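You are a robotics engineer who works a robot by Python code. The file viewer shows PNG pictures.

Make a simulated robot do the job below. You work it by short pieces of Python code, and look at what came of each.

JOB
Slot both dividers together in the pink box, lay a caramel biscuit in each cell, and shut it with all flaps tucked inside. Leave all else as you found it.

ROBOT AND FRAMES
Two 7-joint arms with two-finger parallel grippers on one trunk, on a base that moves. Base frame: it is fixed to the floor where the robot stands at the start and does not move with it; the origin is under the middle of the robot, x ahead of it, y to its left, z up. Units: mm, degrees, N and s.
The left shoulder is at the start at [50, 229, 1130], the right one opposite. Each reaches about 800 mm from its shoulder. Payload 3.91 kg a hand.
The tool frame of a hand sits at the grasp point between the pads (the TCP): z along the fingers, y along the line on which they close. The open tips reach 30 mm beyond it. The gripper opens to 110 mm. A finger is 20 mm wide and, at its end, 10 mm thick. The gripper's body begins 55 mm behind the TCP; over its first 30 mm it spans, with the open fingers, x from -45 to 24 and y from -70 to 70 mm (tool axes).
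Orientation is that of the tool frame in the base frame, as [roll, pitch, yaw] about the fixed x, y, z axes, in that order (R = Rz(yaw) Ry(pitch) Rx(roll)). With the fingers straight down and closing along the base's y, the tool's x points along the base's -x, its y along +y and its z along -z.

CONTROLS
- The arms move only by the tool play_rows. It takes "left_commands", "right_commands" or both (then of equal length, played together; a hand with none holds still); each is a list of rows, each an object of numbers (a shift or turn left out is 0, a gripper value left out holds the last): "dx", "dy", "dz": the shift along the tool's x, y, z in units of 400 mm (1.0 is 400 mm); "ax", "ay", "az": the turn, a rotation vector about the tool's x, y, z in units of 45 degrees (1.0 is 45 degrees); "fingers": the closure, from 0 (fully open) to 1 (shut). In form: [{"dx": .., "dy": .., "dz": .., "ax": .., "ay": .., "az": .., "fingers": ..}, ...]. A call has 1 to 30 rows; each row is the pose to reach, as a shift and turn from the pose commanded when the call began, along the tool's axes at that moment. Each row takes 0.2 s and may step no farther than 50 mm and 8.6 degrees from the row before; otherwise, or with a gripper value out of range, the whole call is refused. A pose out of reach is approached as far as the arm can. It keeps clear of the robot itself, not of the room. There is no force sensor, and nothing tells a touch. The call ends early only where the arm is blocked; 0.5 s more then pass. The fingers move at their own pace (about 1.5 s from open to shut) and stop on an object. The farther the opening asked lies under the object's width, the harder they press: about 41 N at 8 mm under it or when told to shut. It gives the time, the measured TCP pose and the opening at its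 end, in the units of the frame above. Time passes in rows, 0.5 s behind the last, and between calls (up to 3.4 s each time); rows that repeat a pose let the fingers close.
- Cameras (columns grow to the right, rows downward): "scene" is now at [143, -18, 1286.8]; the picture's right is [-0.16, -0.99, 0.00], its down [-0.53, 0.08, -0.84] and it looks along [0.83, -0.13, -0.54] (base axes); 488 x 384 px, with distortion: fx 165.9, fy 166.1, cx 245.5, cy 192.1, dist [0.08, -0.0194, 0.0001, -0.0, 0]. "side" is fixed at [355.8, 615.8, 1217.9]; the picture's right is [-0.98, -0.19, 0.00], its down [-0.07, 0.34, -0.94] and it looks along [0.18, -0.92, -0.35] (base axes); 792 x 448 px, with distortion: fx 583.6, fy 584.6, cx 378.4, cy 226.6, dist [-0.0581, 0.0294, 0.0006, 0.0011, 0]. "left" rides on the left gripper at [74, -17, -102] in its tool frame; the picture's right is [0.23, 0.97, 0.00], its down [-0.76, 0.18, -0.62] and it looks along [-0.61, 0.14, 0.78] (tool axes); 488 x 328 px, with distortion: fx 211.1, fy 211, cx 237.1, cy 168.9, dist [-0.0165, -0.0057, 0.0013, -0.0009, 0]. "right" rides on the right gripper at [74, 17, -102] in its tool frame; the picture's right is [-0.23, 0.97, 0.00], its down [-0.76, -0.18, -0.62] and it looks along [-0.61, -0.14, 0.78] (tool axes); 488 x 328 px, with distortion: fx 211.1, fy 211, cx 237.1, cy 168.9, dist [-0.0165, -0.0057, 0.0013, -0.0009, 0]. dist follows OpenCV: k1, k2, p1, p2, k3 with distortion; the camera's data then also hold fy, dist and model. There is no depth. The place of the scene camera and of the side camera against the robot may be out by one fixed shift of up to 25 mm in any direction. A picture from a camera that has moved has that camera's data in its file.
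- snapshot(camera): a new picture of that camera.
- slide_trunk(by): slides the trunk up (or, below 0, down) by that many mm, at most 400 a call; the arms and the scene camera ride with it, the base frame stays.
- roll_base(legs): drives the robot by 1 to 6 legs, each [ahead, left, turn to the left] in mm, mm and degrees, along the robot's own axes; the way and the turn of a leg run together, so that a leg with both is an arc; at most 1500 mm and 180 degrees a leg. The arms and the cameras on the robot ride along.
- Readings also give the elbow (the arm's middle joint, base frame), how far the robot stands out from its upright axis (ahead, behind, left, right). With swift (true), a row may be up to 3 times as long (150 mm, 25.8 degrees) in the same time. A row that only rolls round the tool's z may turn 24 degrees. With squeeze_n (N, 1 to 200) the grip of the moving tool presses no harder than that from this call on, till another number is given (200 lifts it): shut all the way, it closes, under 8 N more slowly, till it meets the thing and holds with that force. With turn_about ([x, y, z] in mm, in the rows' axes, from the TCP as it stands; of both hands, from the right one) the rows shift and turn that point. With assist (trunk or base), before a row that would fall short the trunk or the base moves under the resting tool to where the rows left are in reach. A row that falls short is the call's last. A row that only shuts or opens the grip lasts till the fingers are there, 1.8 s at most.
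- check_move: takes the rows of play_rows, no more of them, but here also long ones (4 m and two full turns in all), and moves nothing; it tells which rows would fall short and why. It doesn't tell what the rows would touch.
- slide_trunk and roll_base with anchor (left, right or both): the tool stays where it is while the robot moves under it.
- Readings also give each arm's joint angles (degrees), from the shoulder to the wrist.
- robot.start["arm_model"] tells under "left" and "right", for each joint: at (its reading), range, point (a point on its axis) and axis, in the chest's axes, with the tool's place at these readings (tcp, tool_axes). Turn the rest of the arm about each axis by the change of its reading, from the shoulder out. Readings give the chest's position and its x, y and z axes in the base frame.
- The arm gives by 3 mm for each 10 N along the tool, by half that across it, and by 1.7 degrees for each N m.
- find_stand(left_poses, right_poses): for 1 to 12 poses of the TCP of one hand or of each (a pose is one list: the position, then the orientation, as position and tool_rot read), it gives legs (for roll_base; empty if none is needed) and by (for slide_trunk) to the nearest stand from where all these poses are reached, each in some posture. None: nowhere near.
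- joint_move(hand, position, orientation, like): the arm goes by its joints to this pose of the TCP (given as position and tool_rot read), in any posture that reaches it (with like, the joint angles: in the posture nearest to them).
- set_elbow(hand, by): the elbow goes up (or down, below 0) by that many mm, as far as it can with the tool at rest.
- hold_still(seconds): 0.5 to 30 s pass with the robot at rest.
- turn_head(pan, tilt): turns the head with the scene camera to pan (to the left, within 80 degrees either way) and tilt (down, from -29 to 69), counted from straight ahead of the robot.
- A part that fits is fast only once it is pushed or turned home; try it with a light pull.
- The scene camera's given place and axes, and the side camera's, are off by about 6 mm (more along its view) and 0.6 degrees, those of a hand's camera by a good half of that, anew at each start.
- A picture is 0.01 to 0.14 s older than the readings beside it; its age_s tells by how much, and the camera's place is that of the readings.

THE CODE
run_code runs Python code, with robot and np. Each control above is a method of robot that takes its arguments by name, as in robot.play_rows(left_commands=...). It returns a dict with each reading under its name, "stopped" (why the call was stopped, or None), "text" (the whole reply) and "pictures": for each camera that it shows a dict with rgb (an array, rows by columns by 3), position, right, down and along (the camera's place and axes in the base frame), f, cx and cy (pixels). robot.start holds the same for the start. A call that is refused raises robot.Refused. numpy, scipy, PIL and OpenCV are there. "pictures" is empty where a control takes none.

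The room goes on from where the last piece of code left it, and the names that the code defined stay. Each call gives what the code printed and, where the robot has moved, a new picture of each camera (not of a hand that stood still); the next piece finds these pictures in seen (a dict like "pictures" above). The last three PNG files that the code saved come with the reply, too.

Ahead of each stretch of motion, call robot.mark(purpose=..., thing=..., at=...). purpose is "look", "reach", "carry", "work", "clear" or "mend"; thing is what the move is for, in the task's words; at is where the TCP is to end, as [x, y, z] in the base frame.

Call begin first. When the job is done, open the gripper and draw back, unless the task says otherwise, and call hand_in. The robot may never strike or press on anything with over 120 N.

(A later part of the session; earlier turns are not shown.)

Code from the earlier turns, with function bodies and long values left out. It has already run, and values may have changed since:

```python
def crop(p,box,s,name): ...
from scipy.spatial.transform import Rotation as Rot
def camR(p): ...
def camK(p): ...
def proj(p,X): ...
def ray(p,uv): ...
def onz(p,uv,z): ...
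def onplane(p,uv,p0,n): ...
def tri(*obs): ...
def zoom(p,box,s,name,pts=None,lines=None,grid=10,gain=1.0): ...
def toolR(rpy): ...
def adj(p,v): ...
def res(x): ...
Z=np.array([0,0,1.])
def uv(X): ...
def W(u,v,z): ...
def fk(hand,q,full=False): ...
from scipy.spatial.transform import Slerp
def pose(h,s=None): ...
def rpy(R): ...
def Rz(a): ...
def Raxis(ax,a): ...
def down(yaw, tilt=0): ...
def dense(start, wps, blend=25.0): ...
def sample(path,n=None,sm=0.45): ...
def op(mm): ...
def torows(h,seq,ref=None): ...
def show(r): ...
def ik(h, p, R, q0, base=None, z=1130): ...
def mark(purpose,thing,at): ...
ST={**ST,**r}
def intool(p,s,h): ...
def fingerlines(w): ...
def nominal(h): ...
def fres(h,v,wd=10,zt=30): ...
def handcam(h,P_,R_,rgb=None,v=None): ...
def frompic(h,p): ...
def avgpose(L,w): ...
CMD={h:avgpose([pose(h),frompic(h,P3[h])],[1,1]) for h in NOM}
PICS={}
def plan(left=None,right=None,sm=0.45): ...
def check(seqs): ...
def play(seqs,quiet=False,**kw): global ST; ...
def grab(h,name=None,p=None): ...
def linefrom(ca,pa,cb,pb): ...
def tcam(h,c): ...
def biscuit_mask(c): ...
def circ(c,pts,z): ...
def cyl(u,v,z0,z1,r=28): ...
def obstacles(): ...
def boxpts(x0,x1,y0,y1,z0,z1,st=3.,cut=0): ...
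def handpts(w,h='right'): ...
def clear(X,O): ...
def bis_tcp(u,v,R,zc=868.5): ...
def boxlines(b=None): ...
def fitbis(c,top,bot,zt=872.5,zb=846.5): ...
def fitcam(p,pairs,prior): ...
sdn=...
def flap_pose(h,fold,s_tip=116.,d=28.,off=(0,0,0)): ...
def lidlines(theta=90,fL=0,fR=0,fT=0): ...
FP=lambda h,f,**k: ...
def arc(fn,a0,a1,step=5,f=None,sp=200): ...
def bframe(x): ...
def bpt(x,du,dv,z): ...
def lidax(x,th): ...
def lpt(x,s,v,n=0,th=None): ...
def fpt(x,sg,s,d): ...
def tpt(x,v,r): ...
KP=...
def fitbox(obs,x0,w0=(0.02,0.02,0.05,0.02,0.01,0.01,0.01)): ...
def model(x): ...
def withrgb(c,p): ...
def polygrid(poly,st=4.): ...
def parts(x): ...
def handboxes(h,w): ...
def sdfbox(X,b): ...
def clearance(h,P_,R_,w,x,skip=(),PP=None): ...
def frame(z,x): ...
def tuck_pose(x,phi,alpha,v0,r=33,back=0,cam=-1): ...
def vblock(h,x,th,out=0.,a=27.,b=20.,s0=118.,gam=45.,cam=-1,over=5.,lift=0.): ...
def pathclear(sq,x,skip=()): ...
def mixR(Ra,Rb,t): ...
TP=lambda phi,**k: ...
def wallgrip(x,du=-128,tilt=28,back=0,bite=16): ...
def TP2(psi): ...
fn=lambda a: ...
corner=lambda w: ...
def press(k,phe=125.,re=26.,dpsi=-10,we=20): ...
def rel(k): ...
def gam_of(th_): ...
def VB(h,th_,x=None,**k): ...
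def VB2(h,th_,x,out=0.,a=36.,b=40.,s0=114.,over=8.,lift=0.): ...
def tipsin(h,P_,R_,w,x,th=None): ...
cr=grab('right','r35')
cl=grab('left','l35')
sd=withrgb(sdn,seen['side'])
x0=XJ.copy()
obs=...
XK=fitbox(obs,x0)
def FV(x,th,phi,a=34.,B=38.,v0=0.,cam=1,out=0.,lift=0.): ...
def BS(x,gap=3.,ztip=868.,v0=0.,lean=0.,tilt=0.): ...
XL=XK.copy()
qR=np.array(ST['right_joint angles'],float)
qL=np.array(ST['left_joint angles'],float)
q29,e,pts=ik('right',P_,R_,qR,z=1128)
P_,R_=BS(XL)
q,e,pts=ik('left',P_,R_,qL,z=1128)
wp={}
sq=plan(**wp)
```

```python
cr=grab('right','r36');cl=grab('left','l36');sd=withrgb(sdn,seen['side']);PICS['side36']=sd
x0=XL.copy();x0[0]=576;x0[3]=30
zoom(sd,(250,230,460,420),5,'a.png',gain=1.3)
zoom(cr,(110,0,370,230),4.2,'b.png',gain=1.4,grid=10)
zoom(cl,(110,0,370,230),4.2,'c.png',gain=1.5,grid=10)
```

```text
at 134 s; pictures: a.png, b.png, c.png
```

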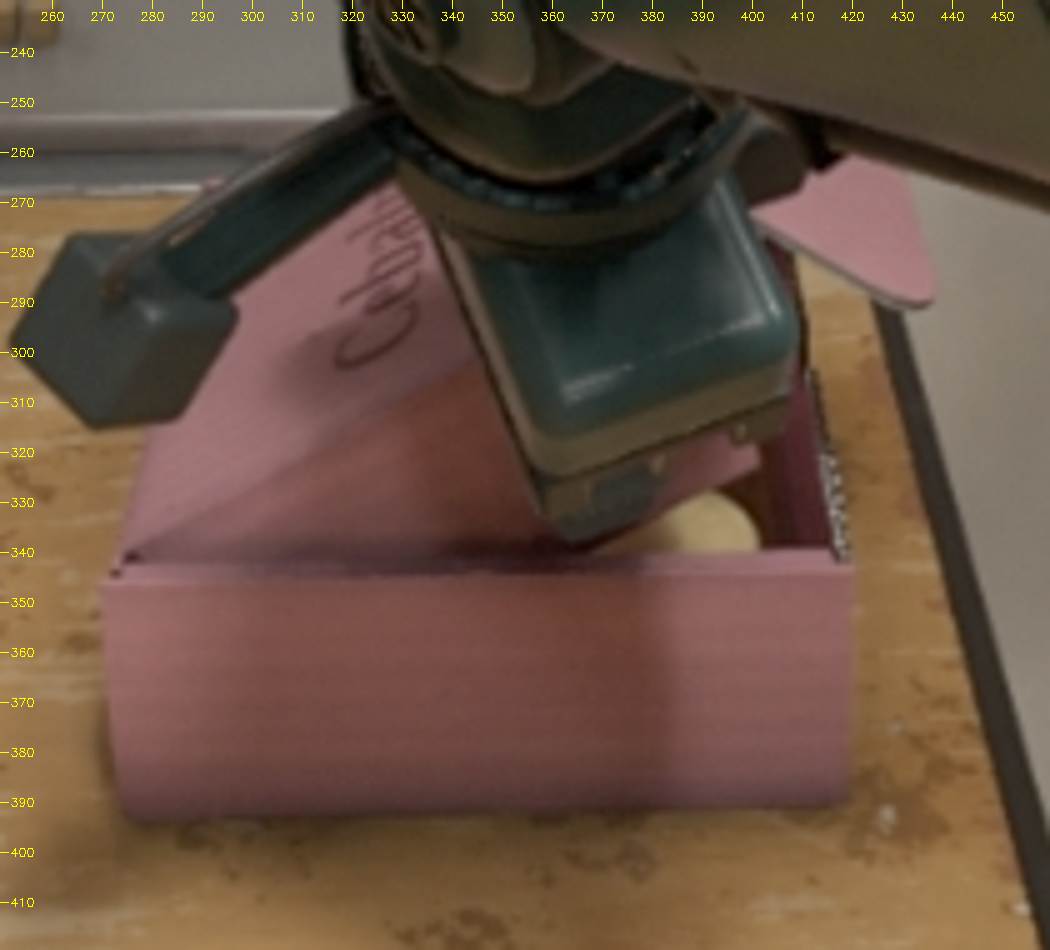

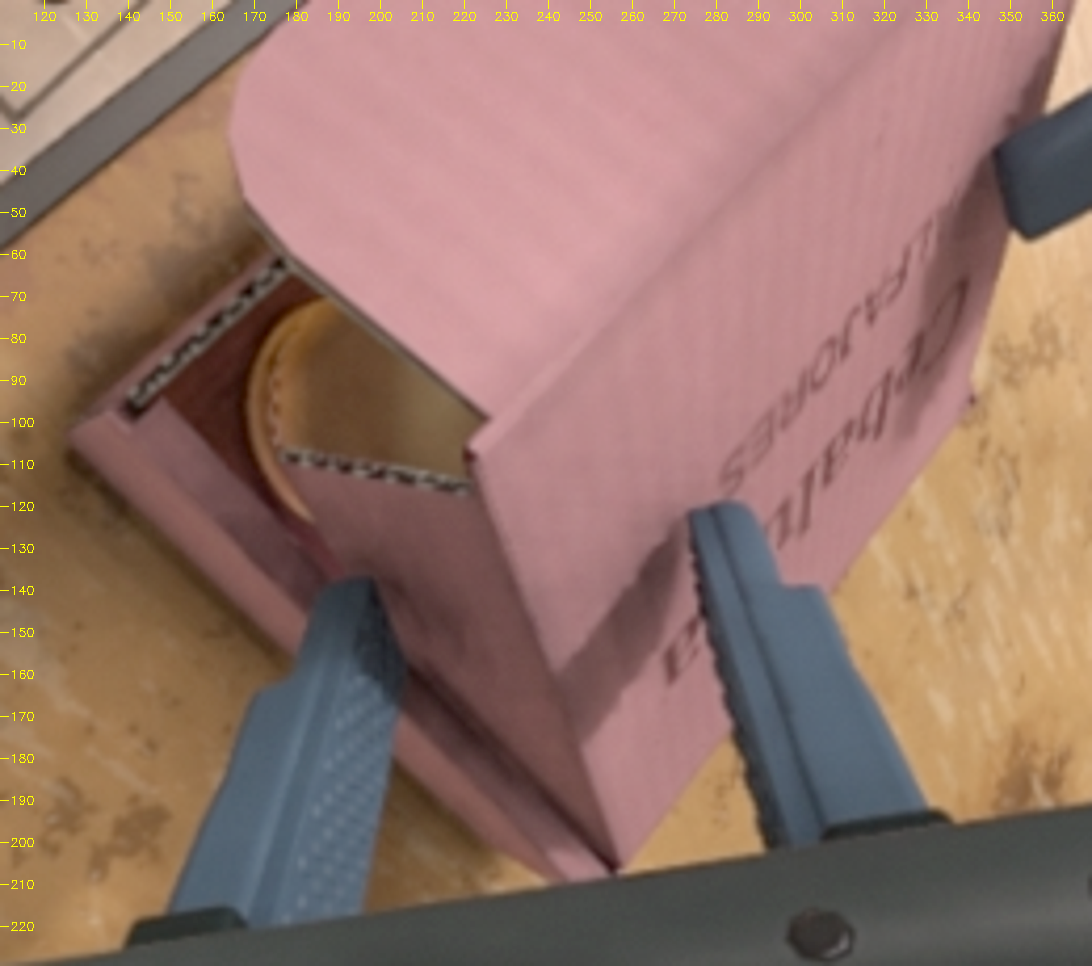

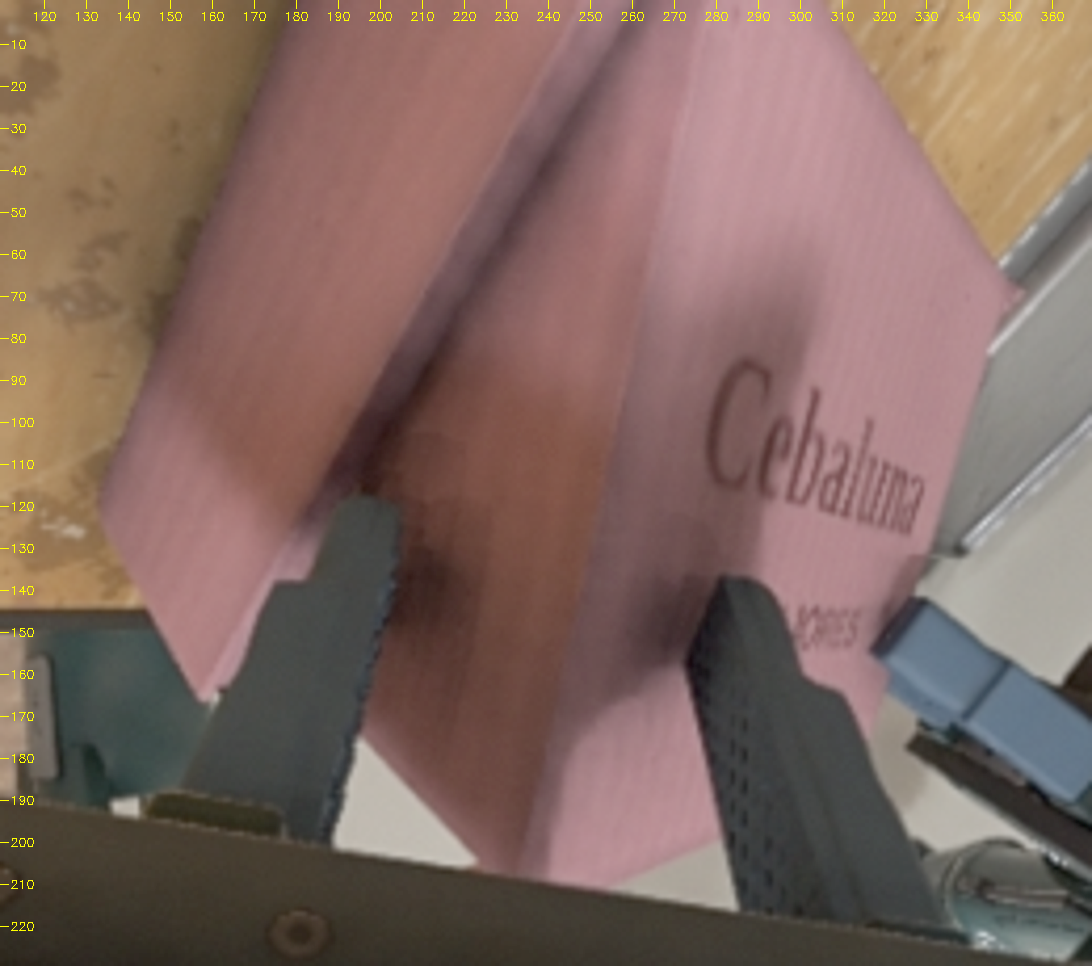

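```python
obs=[(sdn,dict(C=(269.5,345.5),B=(420.5,343),Cb=(274,394),Bb=(418.5,390.5),tipL=(401.5,322.5),tuckL=(436.5,288))),
(cr,dict(cornR=(221,108),tipR=(175.5,108),A=(134,101),Ab=(125.5,105),tuckR=(166,17))),
(cl,dict(B=(158.5,166.5),Bb=(133,120)))]
XM=fitbox(obs,x0)
zoom(sd,(250,230,460,420),5,'a.png',gain=1.3,lines=model(XM))
zoom(cr,(110,0,370,230),4.2,'b.png',gain=1.4,grid=10,lines=model(XM))
for h in('left','right'):
    print(h,tipsin(h,*CMD[h],52.3,XM),clearance(h,*CMD[h],52.3,XM))
```

```text
fit [ 576.5 -105.6   -0.1   28.8   88.2   89.9   62.8] [{'C': [1.6, 1.1], 'B': [0.3, -0.3], 'Cb': [0.7, -0.2], 'Bb': [0.5, -0.8], 'tipL': [-2.1, 0.1], 'tuckL': [0.3, 1.0]}, {'cornR': [-0.9, 0.5], 'tipR': [3.0, 2.7], 'A': [0.2, -1.6], 'Ab': [-1.3, -0.4], 'tuckR': [1.0, -0.4]}, {'B': [0.0, -1.4], 'Bb': [0.5, -0.3]}]
left [[105.1, 3.9, 34.7], [86.5, 9.2, 29.4], [105.3, -32.8, -2.6], [86.7, -27.5, -7.9]] {'lid': (1.4, 'tip+1'), 'flapL': (1.4, 'tip-1'), 'flapR': (132.7, 'tip+1'), 'tuck': (35.8, 'fin+1'), 'walls': (11.2, 'tip-1'), 'table': 69.1}
right [[88.4, 8.8, 30.4], [106.8, 3.1, 35.7], [87.9, -27.4, -7.3], [106.3, -33.2, -2.0]] {'lid': (1.0, 'tip+1'), 'flapL': (132.3, 'tip+1'), 'flapR': (1.7, 'tip-1'), 'tuck': (34.2, 'fin+1'), 'walls': (11.1, 'tip-1'), 'table': 69.1}
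at 134 s; pictures: a.png, b.png
```

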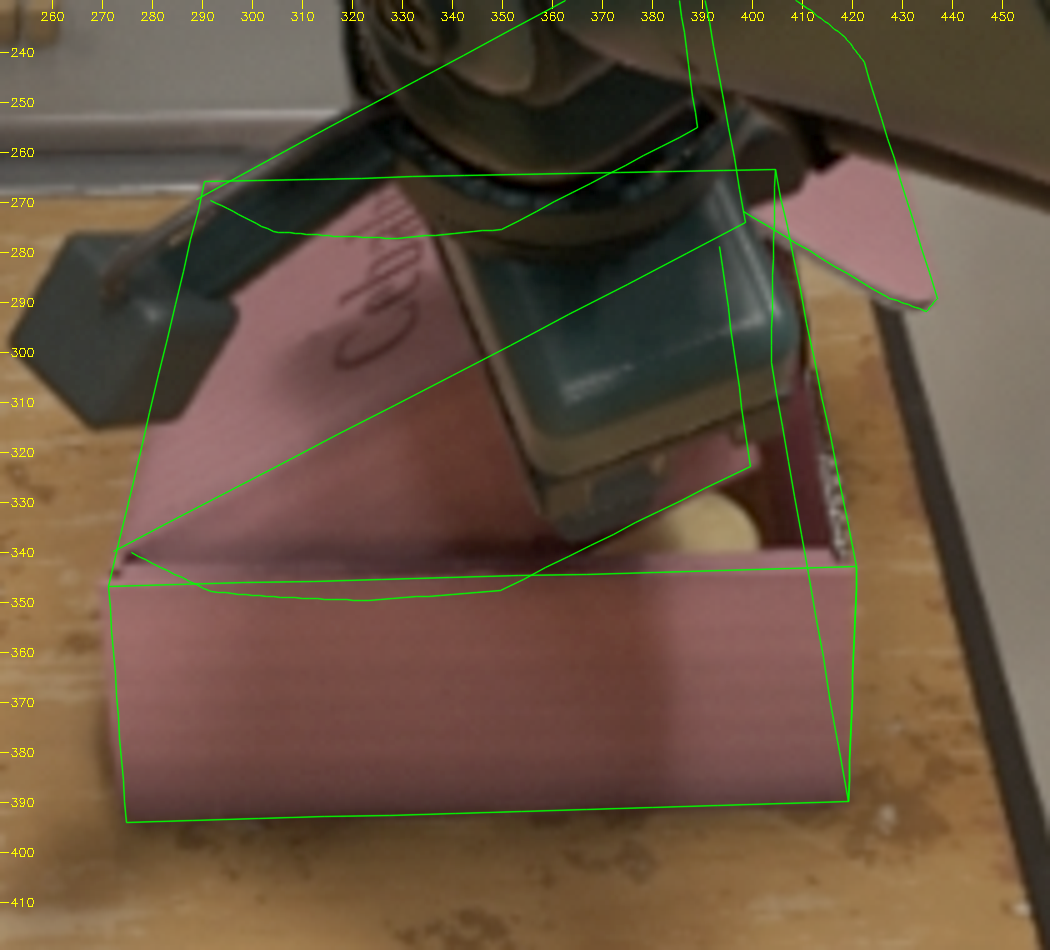

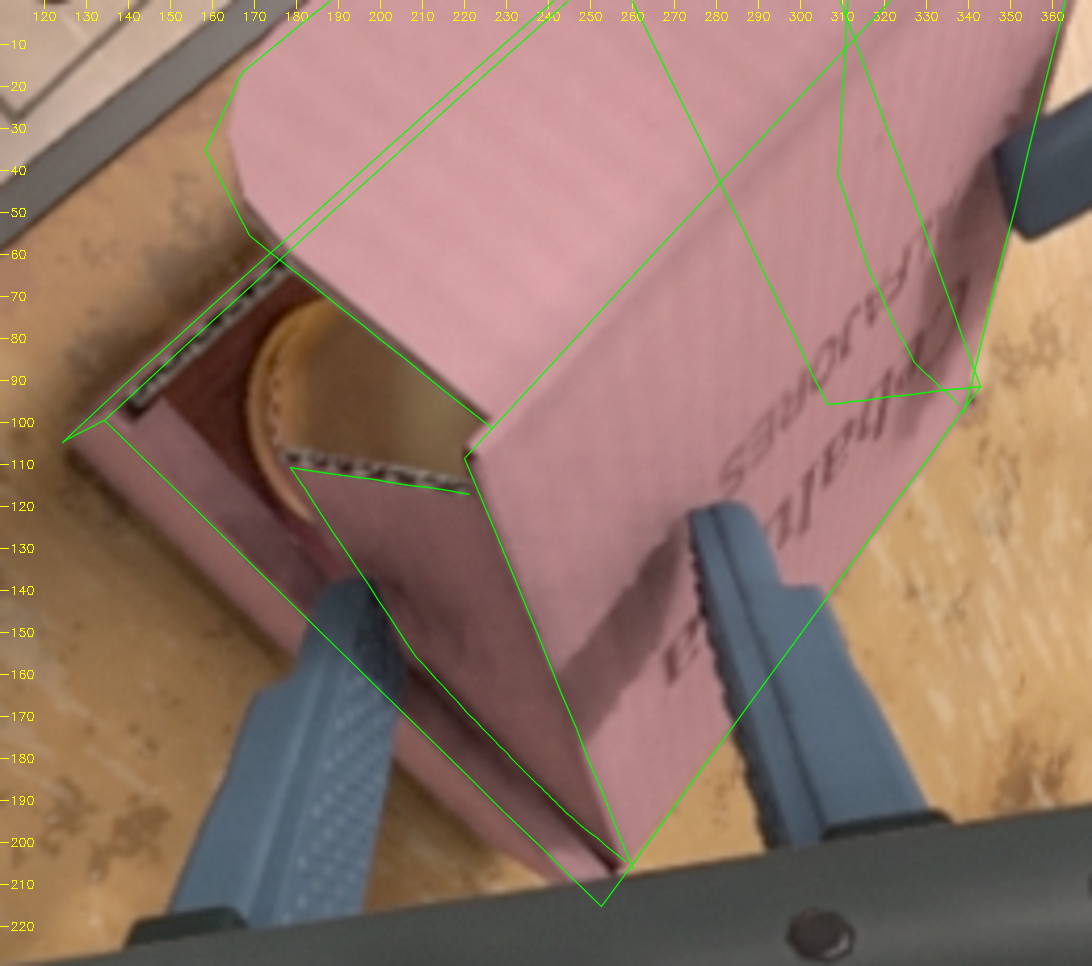

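```python
def FV(x,th,phi,a=33.,B=38.,v0=0.,gam=20.,out=0.,lift=0.):
    o,S,N,bv=lidax(x,th);ph=np.radians(phi);g=np.radians(gam)
    Pf=o+(148+a/np.tan(ph)+1.6/np.sin(ph))*S+a*N+v0*bv;Pl=Pf-B*S-(a+1.6)*N
    w=np.linalg.norm(Pf-Pl);c=(Pf-Pl)/w;p=-(c@N)*S+(c@S)*N
    z=np.cos(g)*p+np.sin(g)*bv;e=np.sin(g)*p-np.cos(g)*bv
    return (Pf+Pl)/2-10*e-30*z+out*S-lift*N,frame(z,-e),w
XN=XM.copy();XN[1]=-106;XN[2]=-0.3;XN[3]=29;XN[4]=XN[5]=89;XN[6]=64
o,S,N,bv=lidax(XN,29)
P0,R0=CMD['right'];P1,R1,w=FV(XN,28.3,64,out=5,v0=-5)
sl=Slerp([0,1],Rot.from_matrix([R0,R1]))
Rm=lambda t:sl(t).as_matrix()
print('rot',np.degrees(Rot.from_matrix(R0.T@R1).magnitude()),uv(P0),uv(P1),w)
wp=[(P0-32*N-8*bv+6*S,Rm(0.14),None,120),(P0+(P1-P0)*0.4-46*N+8*S,Rm(0.45),op(w),120),(P0+(P1-P0)*0.85-30*N+10*S,Rm(0.82),None,120),(P1-8*N+2*S,R1,None,100),(P1,R1,None,30)]
sq=plan(right=wp)
PP=parts(XN);q=np.array(ST['right_joint angles'],float)
XLft=np.vstack([boxpts(*bb,8) for bb in handboxes('left',52.4).values()])@CMD['left'][1].T+CMD['left'][0]
for P_,R_,f in sq['right']:
    c=clearance('right',P_,R_,110*(1-f),XN,(),PP);q,e,pts=ik('right',P_,R_,q,z=1128)
    dh=min(sdfbox((XLft-P_)@R_,bb).min() for bb in handboxes('right',52).values())
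    print(uv(P_)[0],{k:v[0] for k,v in c.items() if k in('lid','flapR','tuck','walls')},round(dh),np.round(q),round(e,1),uv(pts[3])[0])
print(check(sq))
```

```text
rot 65.63106486833647 [[ 483.2 -199.9  956.9]] [[ 427.7 -111.1  988.8]] 51.39221730962774
[ 484.8 -201.1  961.8] {'lid': 5.7, 'flapR': 2.0, 'tuck': 37.1, 'walls': 16.1} 95 [  55.   56.  -52.  116.  -81.   70. -105.] 0.0 [ 284.7 -545.4 1031.6]
[ 488.2 -203.   974.2] {'lid': 15.0, 'flapR': 3.2, 'tuck': 34.9, 'walls': 28.7} 99 [  57.   56.  -52.  117.  -81.   72. -100.] 0.0 [ 287.8 -545.5 1037.4]
[ 489.1 -198.9  989.3] {'lid': 1.2, 'flapR': -0.9, 'tuck': 24.8, 'walls': 43.4} 100 [ 60.  55. -52. 118. -83.  73. -90.] 0.0 [ 294.8 -543.1 1044. ]
[ 485.  -186.7 1000.5] {'lid': -3.1, 'flapR': -3.1, 'tuck': 9.7, 'walls': 55.0} 94 [ 63.  53. -53. 120. -86.  74. -77.] 0.0 [ 305.7 -536.7 1048.8]
[ 478.3 -171.6 1008.6] {'lid': -0.6, 'flapR': 9.1, 'tuck': 2.1, 'walls': 66.1} 86 [ 66.  51. -54. 123. -90.  76. -64.] 0.0 [ 319.1 -527.2 1052.7]
[ 470.  -157.9 1013.2] {'lid': -0.6, 'flapR': 22.1, 'tuck': -0.7, 'walls': 74.6} 78 [ 68.  48. -56. 125. -93.  79. -51.] 0.0 [ 332.3 -516.5 1056.3]
[ 460.1 -145.6 1014.4] {'lid': 0.7, 'flapR': 38.6, 'tuck': 0.7, 'walls': 73.1} 71 [ 70.  45. -57. 127. -96.  81. -39.] 0.0 [ 344.8 -504.8 1059.2]
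[ 449.9 -133.8 1014.3] {'lid': 9.2, 'flapR': 55.8, 'tuck': 7.4, 'walls': 72.6} 63 [ 72.  42. -59. 129. -99.  85. -27.] 0.0 [ 357.9 -490.9 1062. ]
[ 440.7 -123.3 1010.1] {'lid': 19.5, 'flapR': 69.4, 'tuck': 10.9, 'walls': 70.1} 56 [  73.   38.  -61.  130. -101.   88.  -16.] 0.0 [ 369.6 -476.  1063.1]
[ 433.6 -115.5 1002.1] {'lid': 13.9, 'flapR': 75.8, 'tuck': 9.9, 'walls': 65.1} 48 [  73.   36.  -63.  130. -103.   90.   -7.] 0.0 [ 377.7 -463.6 1061.5]
[ 429.4 -111.8  994.1] {'lid': 4.5, 'flapR': 72.1, 'tuck': 6.5, 'walls': 59.1} 43 [  73.   34.  -64.  131. -105.   91.   -3.] 0.0 [ 380.7 -457.5 1058.4]
[ 428.  -111.1  990.1] {'lid': 0.8, 'flapR': 69.2, 'tuck': 4.3, 'walls': 55.7} 42 [  73.   34.  -64.  131. -105.   91.   -2.] 0.0 [ 380.6 -456.8 1056.4]
[ 427.7 -111.1  988.8] {'lid': -0.3, 'flapR': 68.1, 'tuck': 3.3, 'walls': 54.6} 42 [  72.   34.  -65.  131. -106.   91.   -2.] 0.0 [ 380.3 -457.  1055.6]
every row is in reach
at 134 s; pictures: scene, side
```

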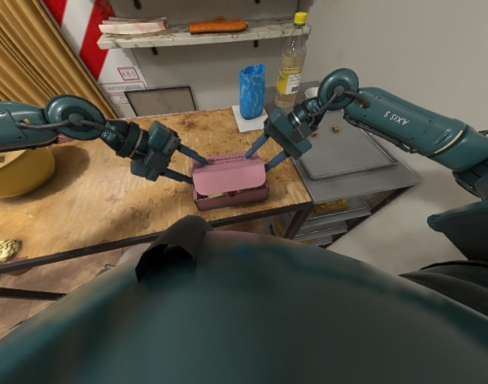

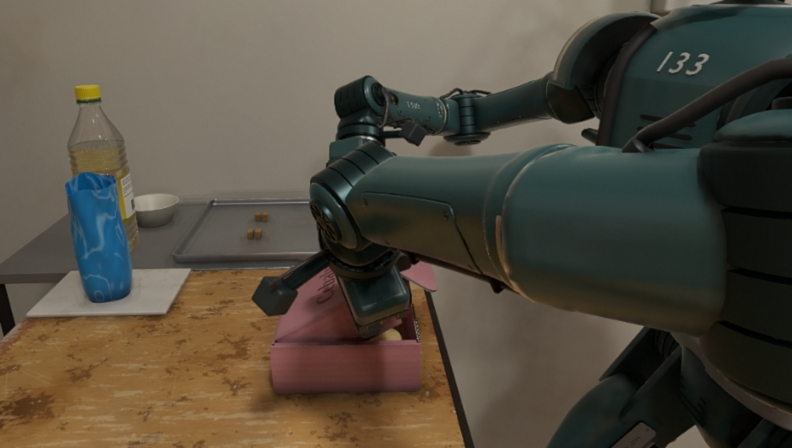

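```python
wp=[(P0-54*N-16*bv+8*S,Rm(0.2),None,130),(P0+(P1-P0)*0.35-62*N+10*S,Rm(0.45),op(w),130),(P0+(P1-P0)*0.85-36*N+12*S,Rm(0.82),None,130),(P1-9*N+2*S,R1,None,100),(P1,R1,None,30)]
sq=plan(right=wp)
q=np.array(ST['right_joint angles'],float)
for P_,R_,f in sq['right']:
    c=clearance('right',P_,R_,110*(1-f),XN,(),PP);q,e,pts=ik('right',P_,R_,q,z=1128)
    dh=min(sdfbox((XLft-P_)@R_,bb).min() for bb in handboxes('right',52).values())
    print(uv(P_)[0],{k:v[0] for k,v in c.items() if k in('lid','flapR','tuck','walls')},round(dh),np.round(q),round(e,1),uv(pts[3])[0],uv(pts[5])[0])
print(check(sq))
```

```text
[ 485.3 -201.6  962.5] {'lid': 6.5, 'flapR': 2.4, 'tuck': 37.6, 'walls': 16.8} 96 [  55.   56.  -52.  116.  -81.   71. -105.] 0.0 [ 284.8 -545.4 1031.9] [ 477.5 -326.6 1105.4]
[ 490.9 -206.4  977.5] {'lid': 14.4, 'flapR': 6.6, 'tuck': 37.3, 'walls': 32.9} 103 [  58.   56.  -52.  116.  -80.   72. -101.] 0.0 [ 287.9 -546.  1038.8] [ 479.1 -329.2 1122. ]
[ 496.7 -209.   997.8] {'lid': 10.2, 'flapR': 10.2, 'tuck': 33.8, 'walls': 53.5} 113 [ 61.  56. -51. 116. -81.  74. -92.] 0.0 [ 294.3 -544.8 1048.1] [ 478.9 -328.  1144.9]
[ 496.1 -199.9 1012.9] {'lid': 11.6, 'flapR': 11.6, 'tuck': 23.8, 'walls': 67.4} 113 [ 64.  54. -52. 118. -83.  76. -81.] 0.0 [ 304.8 -539.3 1054.9] [ 472.  -313.9 1163. ]
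[ 488.7 -180.9 1021.5] {'lid': 15.1, 'flapR': 16.6, 'tuck': 16.6, 'walls': 77.1} 103 [ 67.  51. -53. 120. -87.  77. -67.] 0.0 [ 319.7 -528.9 1059.5] [ 458.7 -288.7 1175.2]
[ 478.3 -163.2 1025.1] {'lid': 13.7, 'flapR': 25.3, 'tuck': 13.7, 'walls': 85.4} 90 [ 70.  48. -55. 123. -91.  79. -53.] 0.0 [ 333.8 -517.2 1063.2] [ 443.3 -263.8 1182.5]
[ 465.8 -148.5 1024.5] {'lid': 7.9, 'flapR': 38.6, 'tuck': 7.9, 'walls': 84.2} 78 [ 72.  45. -57. 126. -94.  82. -40.] 0.0 [ 346.3 -505.3 1066. ] [ 426.9 -241.5 1185.6]
[ 452.9 -135.  1022.1] {'lid': 12.0, 'flapR': 56.4, 'tuck': 12.0, 'walls': 80.5} 67 [ 73.  42. -59. 128. -97.  85. -27.] 0.0 [ 359.3 -491.2 1068.6] [ 411.3 -219.7 1187. ]
[ 441.9 -123.3 1015. ] {'lid': 19.1, 'flapR': 70.7, 'tuck': 14.3, 'walls': 74.9} 58 [  74.   38.  -61.  129. -100.   88.  -16.] 0.0 [ 371.  -476.1 1068.8] [ 398.6 -199.5 1183.6]
[ 433.9 -115.2 1004. ] {'lid': 15.6, 'flapR': 76.8, 'tuck': 11.2, 'walls': 66.9} 49 [  74.   36.  -63.  130. -103.   90.   -7.] 0.0 [ 378.6 -463.8 1065.8] [ 390.2 -184.1 1175.6]
[ 429.5 -111.6  994.5] {'lid': 4.8, 'flapR': 72.5, 'tuck': 6.8, 'walls': 59.5} 43 [  74.   35.  -65.  130. -104.   91.   -2.] 0.0 [ 381.2 -458.3 1061.8] [ 386.  -176.8 1167.5]
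[ 428.1 -111.1  990.2] {'lid': 0.8, 'flapR': 69.2, 'tuck': 4.3, 'walls': 55.8} 42 [  73.   34.  -65.  131. -105.   91.   -2.] 0.0 [ 380.8 -458.  1059.6] [ 384.6 -175.8 1163.5]
[ 427.7 -111.1  988.8] {'lid': -0.3, 'flapR': 68.1, 'tuck': 3.3, 'walls': 54.6} 42 [  73.   35.  -65.  131. -105.   90.   -2.] 0.0 [ 380.4 -458.2 1058.8] [ 384.2 -175.8 1162.1]
every row is in reach
at 134 s; pictures: scene, side
```

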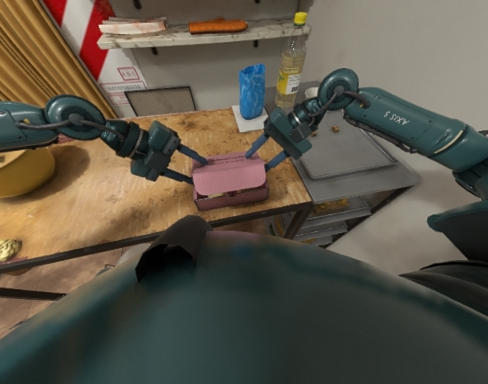

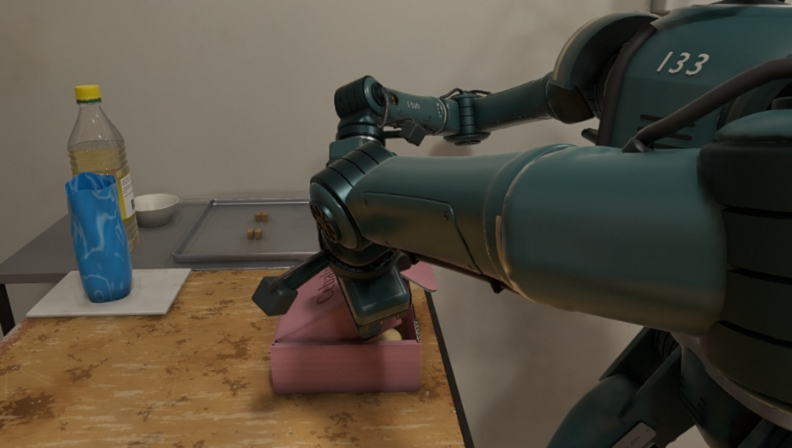

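```python
mark('reach','front tuck flap of the pink box',sq['right'][-1][0])
r=play(sq)
```

```text
t 136.6 stopped None rows 13
  right cmd [ 427.7 -111.1  988.8] err [1.  0.3 1.2] [0.03, -0.11, -0.18] open 52.6 q [72.9, 35.1, -66.5, 131.0, -106.4, 89.4, -1.6] elbow [ 377.  -458.2 1063.4] out [502.0, 295.0, 507.0, 460.0]
at 137 s; pictures: scene, right, side
```

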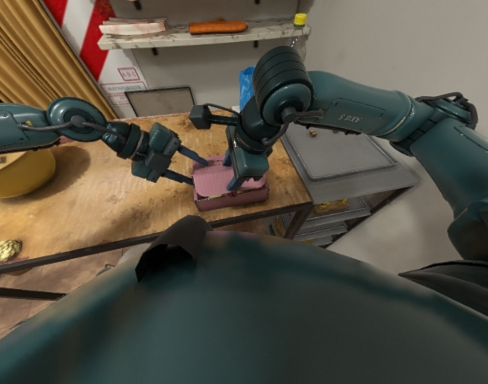

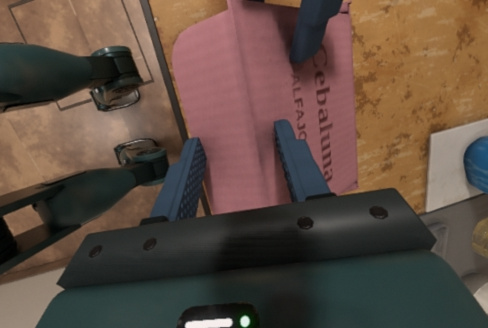

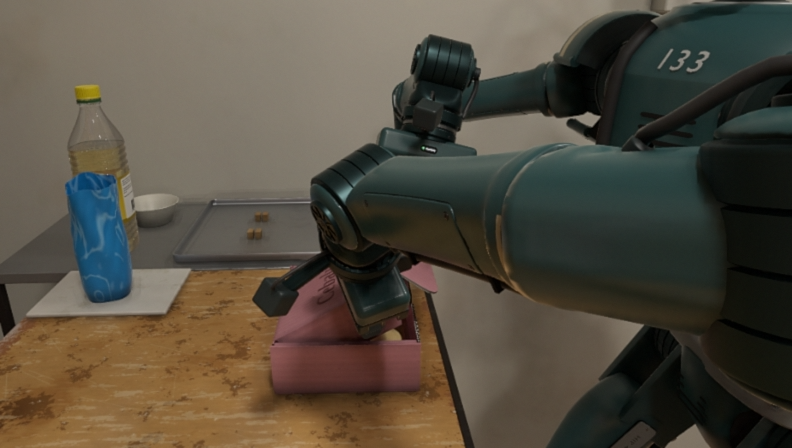

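```python
cr=grab('right','r37');sd=withrgb(sdn,seen['side']);PICS['side37']=sd
x1=XN.copy();x1[3]=28.6
zoom(cr,(140,0,400,230),4.2,'b.png',gain=1.4,grid=10,lines=model(x1))
print(tipsin('right',*CMD['right'],52.4,x1))
o,bu,bv=bframe(XN)
P0,R0=CMD['left'];P1,R1=BS(XN,gap=4,ztip=870,v0=-5,lean=15)
sl=Slerp([0,1],Rot.from_matrix([R0,R1]))
print('rot',np.degrees(Rot.from_matrix(R0.T@R1).magnitude()),uv(P0),uv(P1))
wp=[(P0+24*Z+22*bu+10*bv,Rm(0.1),None,130),(bpt(XN,-15,75,965),Rm(0.5),op(66),160),(P1+10*bu+45*Z+18*bv,Rm(0.85),None,150),(P1+4*bu+8*Z,R1,None,120),(P1,R1,None,40)]
sq=plan(left=wp)
PP=parts(XN);q=np.array(ST['left_joint angles'],float)
XR=np.vstack([boxpts(*bb,8) for bb in handboxes('right',52.4).values()])@CMD['right'][1].T+CMD['right'][0]
def segd(X,a,b):
    t=np.clip((X-a)@(b-a)/((b-a)@(b-a)),0,1);return np.linalg.norm(X-a-t[:,None]*(b-a),axis=1).min()
for P_,R_,f in sq['left']:
    c=clearance('left',P_,R_,110*(1-f),XN,(),PP);q,e,pts=ik('left',P_,R_,q,z=1128)
    dh=min(sdfbox((XR-P_)@R_,bb).min() for bb in handboxes('left',110*(1-f)).values())
    print(uv(P_)[0],{k:(v if k=='table' else v[0]) for k,v in c.items() if k in('lid','flapL','table','walls')},round(dh),round(segd(XR,pts[3],pts[5])),np.round(q),round(e,1),uv(pts[3])[0],uv(P_+R_@[106,0,-88])[0])
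print(check(sq))
```

```text
[[171.1, -81.9, 34.2], [175.7, -100.6, 29.2], [132.5, -81.9, -1.2], [137.1, -100.6, -6.3]]
rot 33.24013499404589 [[485.8 -10.4 956.9]] [[ 591.  -103.3  899. ]]
[489.7  -8.7 961.2] {'lid': 5.9, 'flapL': 4.3, 'walls': 16.1, 'table': 73.4} 44 166 [ 100.   47. -107.  113.  -64.   43.   73.] 0.0 [ 344.6  374.4 1162.4] [ 588.5   76.6 1005.4]
[501.3  -6.4 969.8] {'lid': 17.1, 'flapL': 8.5, 'walls': 25.6, 'table': 82.1} 51 169 [ 101.   46. -106.  111.  -62.   46.   71.] 0.0 [ 348.7  369.3 1167.1] [ 601.4   75.6 1017.3]
[522.3 -10.4 974.3] {'lid': 9.7, 'flapL': 9.0, 'walls': 29.6, 'table': 86.3} 63 168 [ 102.   41. -105.  105.  -61.   51.   67.] 0.0 [ 362.7  351.5 1173.6] [ 624.6   64.1 1028.6]
[546.7 -23.7 969.1] {'lid': 3.1, 'flapL': 3.1, 'walls': 22.5, 'table': 81.1} 78 164 [ 102.   35. -105.   97.  -62.   55.   64.] 0.0 [ 383.1  321.3 1178.1] [ 651.4   40.2 1031.9]
[568.3 -42.4 960.8] {'lid': 0.2, 'flapL': 0.1, 'walls': 14.9, 'table': 73.9} 92 161 [ 102.   27. -106.   89.  -63.   58.   61.] 0.0 [ 401.4  286.2 1180. ] [ 674.4   10.5 1031.1]
[585.5 -63.9 952. ] {'lid': 3.0, 'flapL': 16.2, 'walls': 8.5, 'table': 66.9} 88 155 [ 101.   20. -107.   81.  -63.   61.   59.] 0.0 [ 415.3  249.8 1179.2] [ 692.2  -21.3 1028. ]
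[595.4 -82.6 939.3] {'lid': 4.6, 'flapL': 27.3, 'walls': 4.6, 'table': 56.0} 87 145 [ 100.   14. -108.   75.  -65.   63.   57.] 0.0 [ 423.6  219.1 1175.2] [ 702.2  -48.7 1019.6]
[597.4 -95.5 922.4] {'lid': 8.2, 'flapL': 31.7, 'walls': 8.1, 'table': 40.7} 85 134 [  99.   10. -109.   72.  -66.   63.   56.] 0.0 [ 427.8  198.3 1169.1] [ 703.8  -68.6 1005.6]
[ 594.1 -101.5  907.6] {'lid': 4.7, 'flapL': 32.6, 'walls': 4.7, 'table': 26.7} 80 126 [  98.    9. -110.   71.  -67.   62.   56.] 0.0 [ 429.5  189.5 1163.8] [700.3 -78.2 992.2]
[ 591.9 -103.3  900.6] {'lid': 2.7, 'flapL': 30.5, 'walls': 2.7, 'table': 20.0} 77 123 [  97.    8. -110.   72.  -68.   61.   56.] 0.0 [ 430.   187.1 1161.3] [698.  -81.1 985.6]
[ 591.  -103.3  899. ] {'lid': 1.9, 'flapL': 28.9, 'walls': 1.9, 'table': 18.4} 76 123 [  97.    8. -111.   72.  -68.   61.   57.] 0.0 [ 430.   187.4 1160.7] [697.2 -81.1 984. ]
every row is in reach
at 137 s; pictures: scene, side, b.png
```

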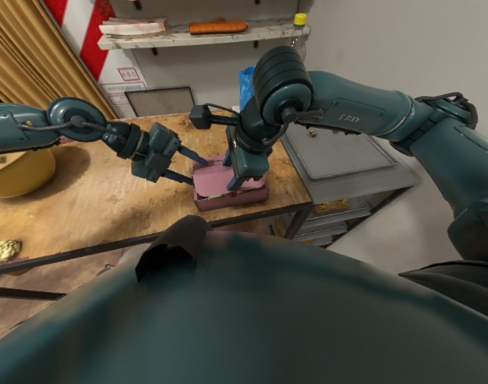

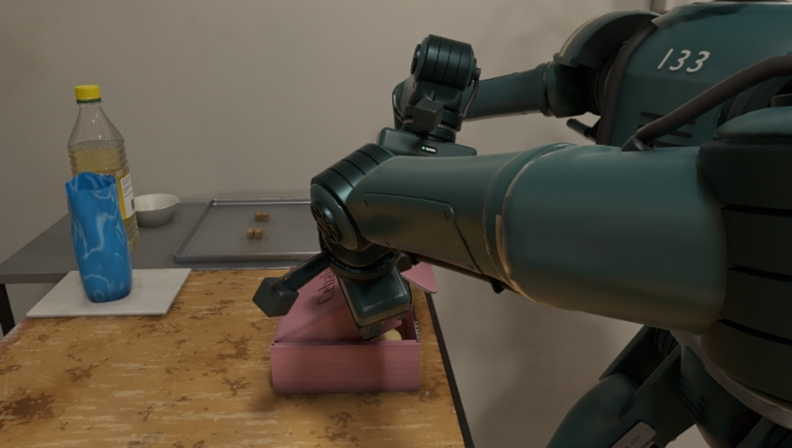

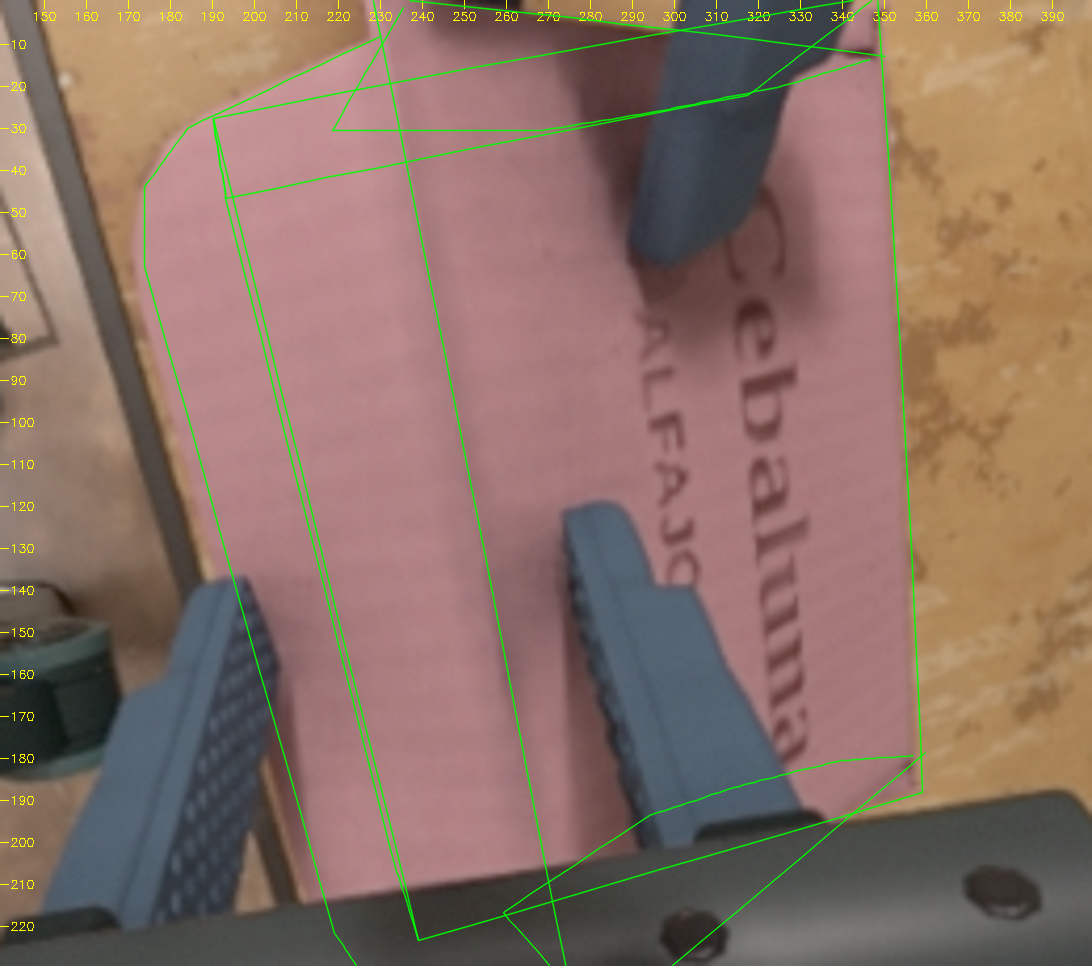

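```python
wp=[(P0+26*Z+24*bu+12*bv,Rm(0.1),None,130),(bpt(XN,-8,84,975),Rm(0.55),op(66),160),(P1+14*bu+56*Z+22*bv,Rm(0.88),None,150),(P1+5*bu+8*Z,R1,None,120),(P1,R1,None,40)]
sq=plan(left=wp)
q=np.array(ST['left_joint angles'],float)
for P_,R_,f in sq['left']:
    c=clearance('left',P_,R_,110*(1-f),XN,(),PP);q,e,pts=ik('left',P_,R_,q,z=1128)
    dh=min(sdfbox((XR-P_)@R_,bb).min() for bb in handboxes('left',110*(1-f)).values())
    print(uv(P_)[0],{k:(v if k=='table' else v[0]) for k,v in c.items() if k in('lid','flapL','table','walls')},round(dh),round(segd(XR,pts[3],pts[5])),np.round(q),round(e,1),uv(P_+R_@[106,0,-88])[0])
print(check(sq))
```

```text
[489.5  -8.6 961. ] {'lid': 5.7, 'flapL': 4.3, 'walls': 15.9, 'table': 73.2} 44 167 [ 100.   47. -107.  113.  -64.   42.   73.] 0.0 [ 588.3   76.8 1005.1]
[500.5  -4.8 970.5] {'lid': 17.9, 'flapL': 9.6, 'walls': 26.8, 'table': 82.8} 51 171 [ 101.   46. -106.  111.  -62.   46.   71.] 0.0 [ 600.3   77.7 1017.4]
[521.3  -5.5 978.1] {'lid': 13.3, 'flapL': 13.3, 'walls': 35.0, 'table': 90.2} 65 173 [ 102.   43. -105.  105.  -61.   51.   67.] 0.0 [ 623.3   70.  1031.7]
[546.8 -14.1 977.7] {'lid': 14.9, 'flapL': 15.0, 'walls': 33.7, 'table': 89.9} 81 172 [ 103.   36. -105.   97.  -61.   56.   63.] 0.0 [ 651.4   50.3 1040.2]
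[569.6 -30.2 972.2] {'lid': 14.8, 'flapL': 14.8, 'walls': 26.6, 'table': 85.5} 97 170 [ 103.   29. -105.   89.  -62.   60.   60.] 0.0 [ 675.7   22.4 1042.6]
[586.8 -51.3 965.1] {'lid': 15.1, 'flapL': 15.7, 'walls': 21.7, 'table': 80.0} 99 165 [ 102.   22. -106.   82.  -63.   63.   58.] 0.0 [ 693.5   -8.7 1041.1]
[597.7 -72.2 954.7] {'lid': 13.3, 'flapL': 26.1, 'walls': 15.0, 'table': 71.3} 94 154 [ 101.   16. -107.   76.  -64.   64.   56.] 0.0 [ 704.4  -37.7 1034.7]
[601.3 -87.5 939.3] {'lid': 11.6, 'flapL': 33.6, 'walls': 11.6, 'table': 57.2} 91 143 [ 100.   12. -108.   72.  -65.   64.   55.] 0.0 [ 707.8  -58.9 1021.8]
[598.4 -96.9 920.5] {'lid': 9.7, 'flapL': 32.9, 'walls': 9.6, 'table': 39.3} 85 132 [  99.   10. -109.   71.  -66.   63.   55.] 0.0 [ 704.7  -72.1 1004.6]
[ 594.5 -102.   906.6] {'lid': 5.3, 'flapL': 32.9, 'walls': 5.3, 'table': 25.9} 80 126 [  98.    9. -110.   71.  -67.   62.   56.] 0.0 [700.7 -79.2 991.5]
[ 592.  -103.3  900.5] {'lid': 2.8, 'flapL': 30.5, 'walls': 2.8, 'table': 19.9} 77 123 [  97.    8. -110.   72.  -68.   61.   56.] 0.0 [698.1 -81.1 985.5]
[ 591.  -103.3  899. ] {'lid': 1.9, 'flapL': 28.9, 'walls': 1.9, 'table': 18.4} 76 123 [  97.    8. -111.   72.  -68.   61.   57.] 0.0 [697.2 -81.1 984. ]
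every row is in reach
at 137 s; pictures: scene, side
```

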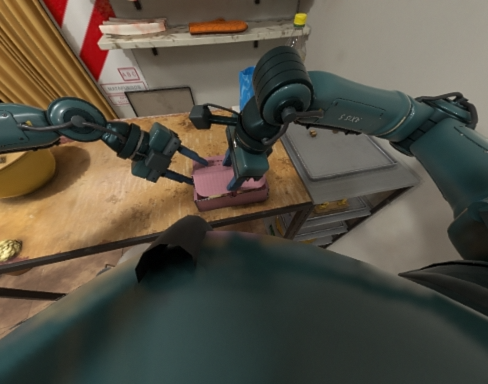

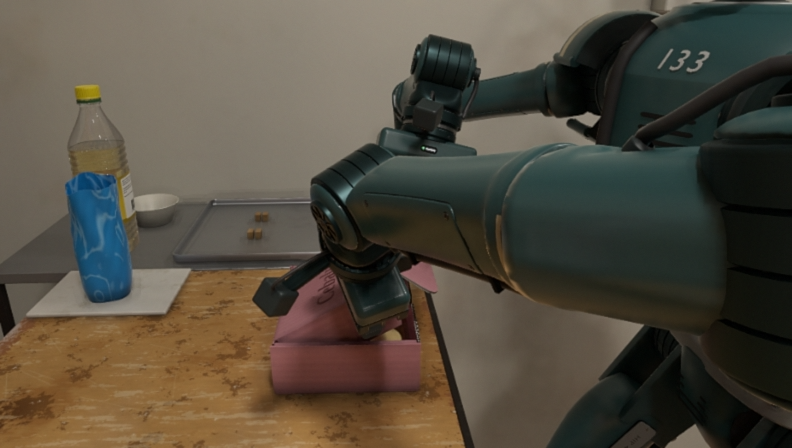

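```python
mark('reach','back wall of the pink box (to steady it)',sq['left'][-1][0])
r=play(sq)
```

```text
t 139.4 stopped None rows 12
  left cmd [ 591.  -103.3  899. ] err [0.2 0.5 0.7] [-0.2, -0.1, -0.0] open 66.5 q [96.1, 8.7, -109.7, 71.8, -69.4, 61.2, 56.7] elbow [ 429.6  190.1 1159.1] out [619.0, 295.0, 327.0, 460.0]
at 139 s; pictures: scene, left, side
```

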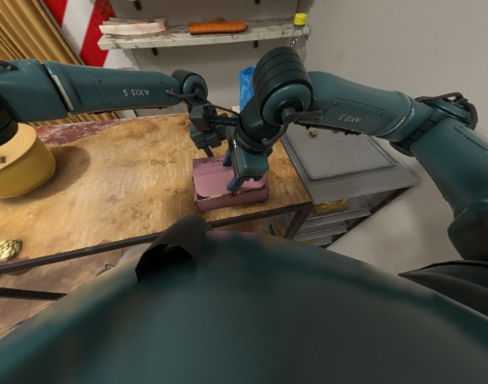

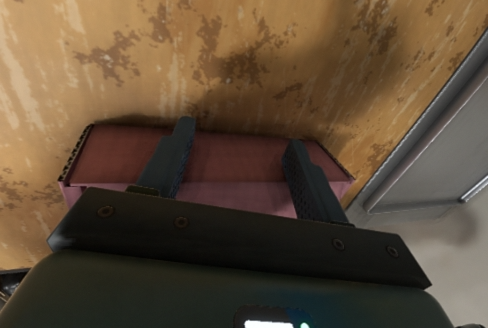

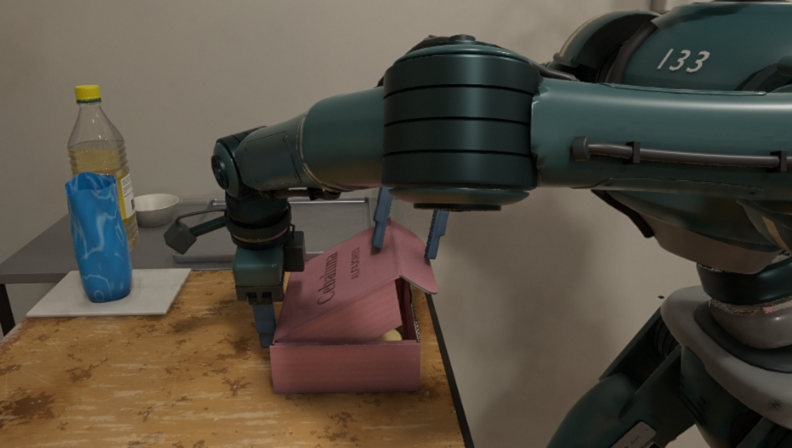

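```python
cl=grab('left','l38');sd=withrgb(sdn,seen['side']);PICS['side38']=sd
cr=grab('right','r38',robot.snapshot(camera='right')['pictures']['right'])
zoom(sd,(250,200,460,410),5,'a.png',gain=1.3)
zoom(sd,(250,200,460,410),5,'b.png',gain=1.3,lines=model(x1))
zoom(cl,(40,90,380,230),3.2,'c.png',gain=1.7,grid=20,lines=model(x1))
```

```text
at 139 s; pictures: a.png, b.png, c.png
```

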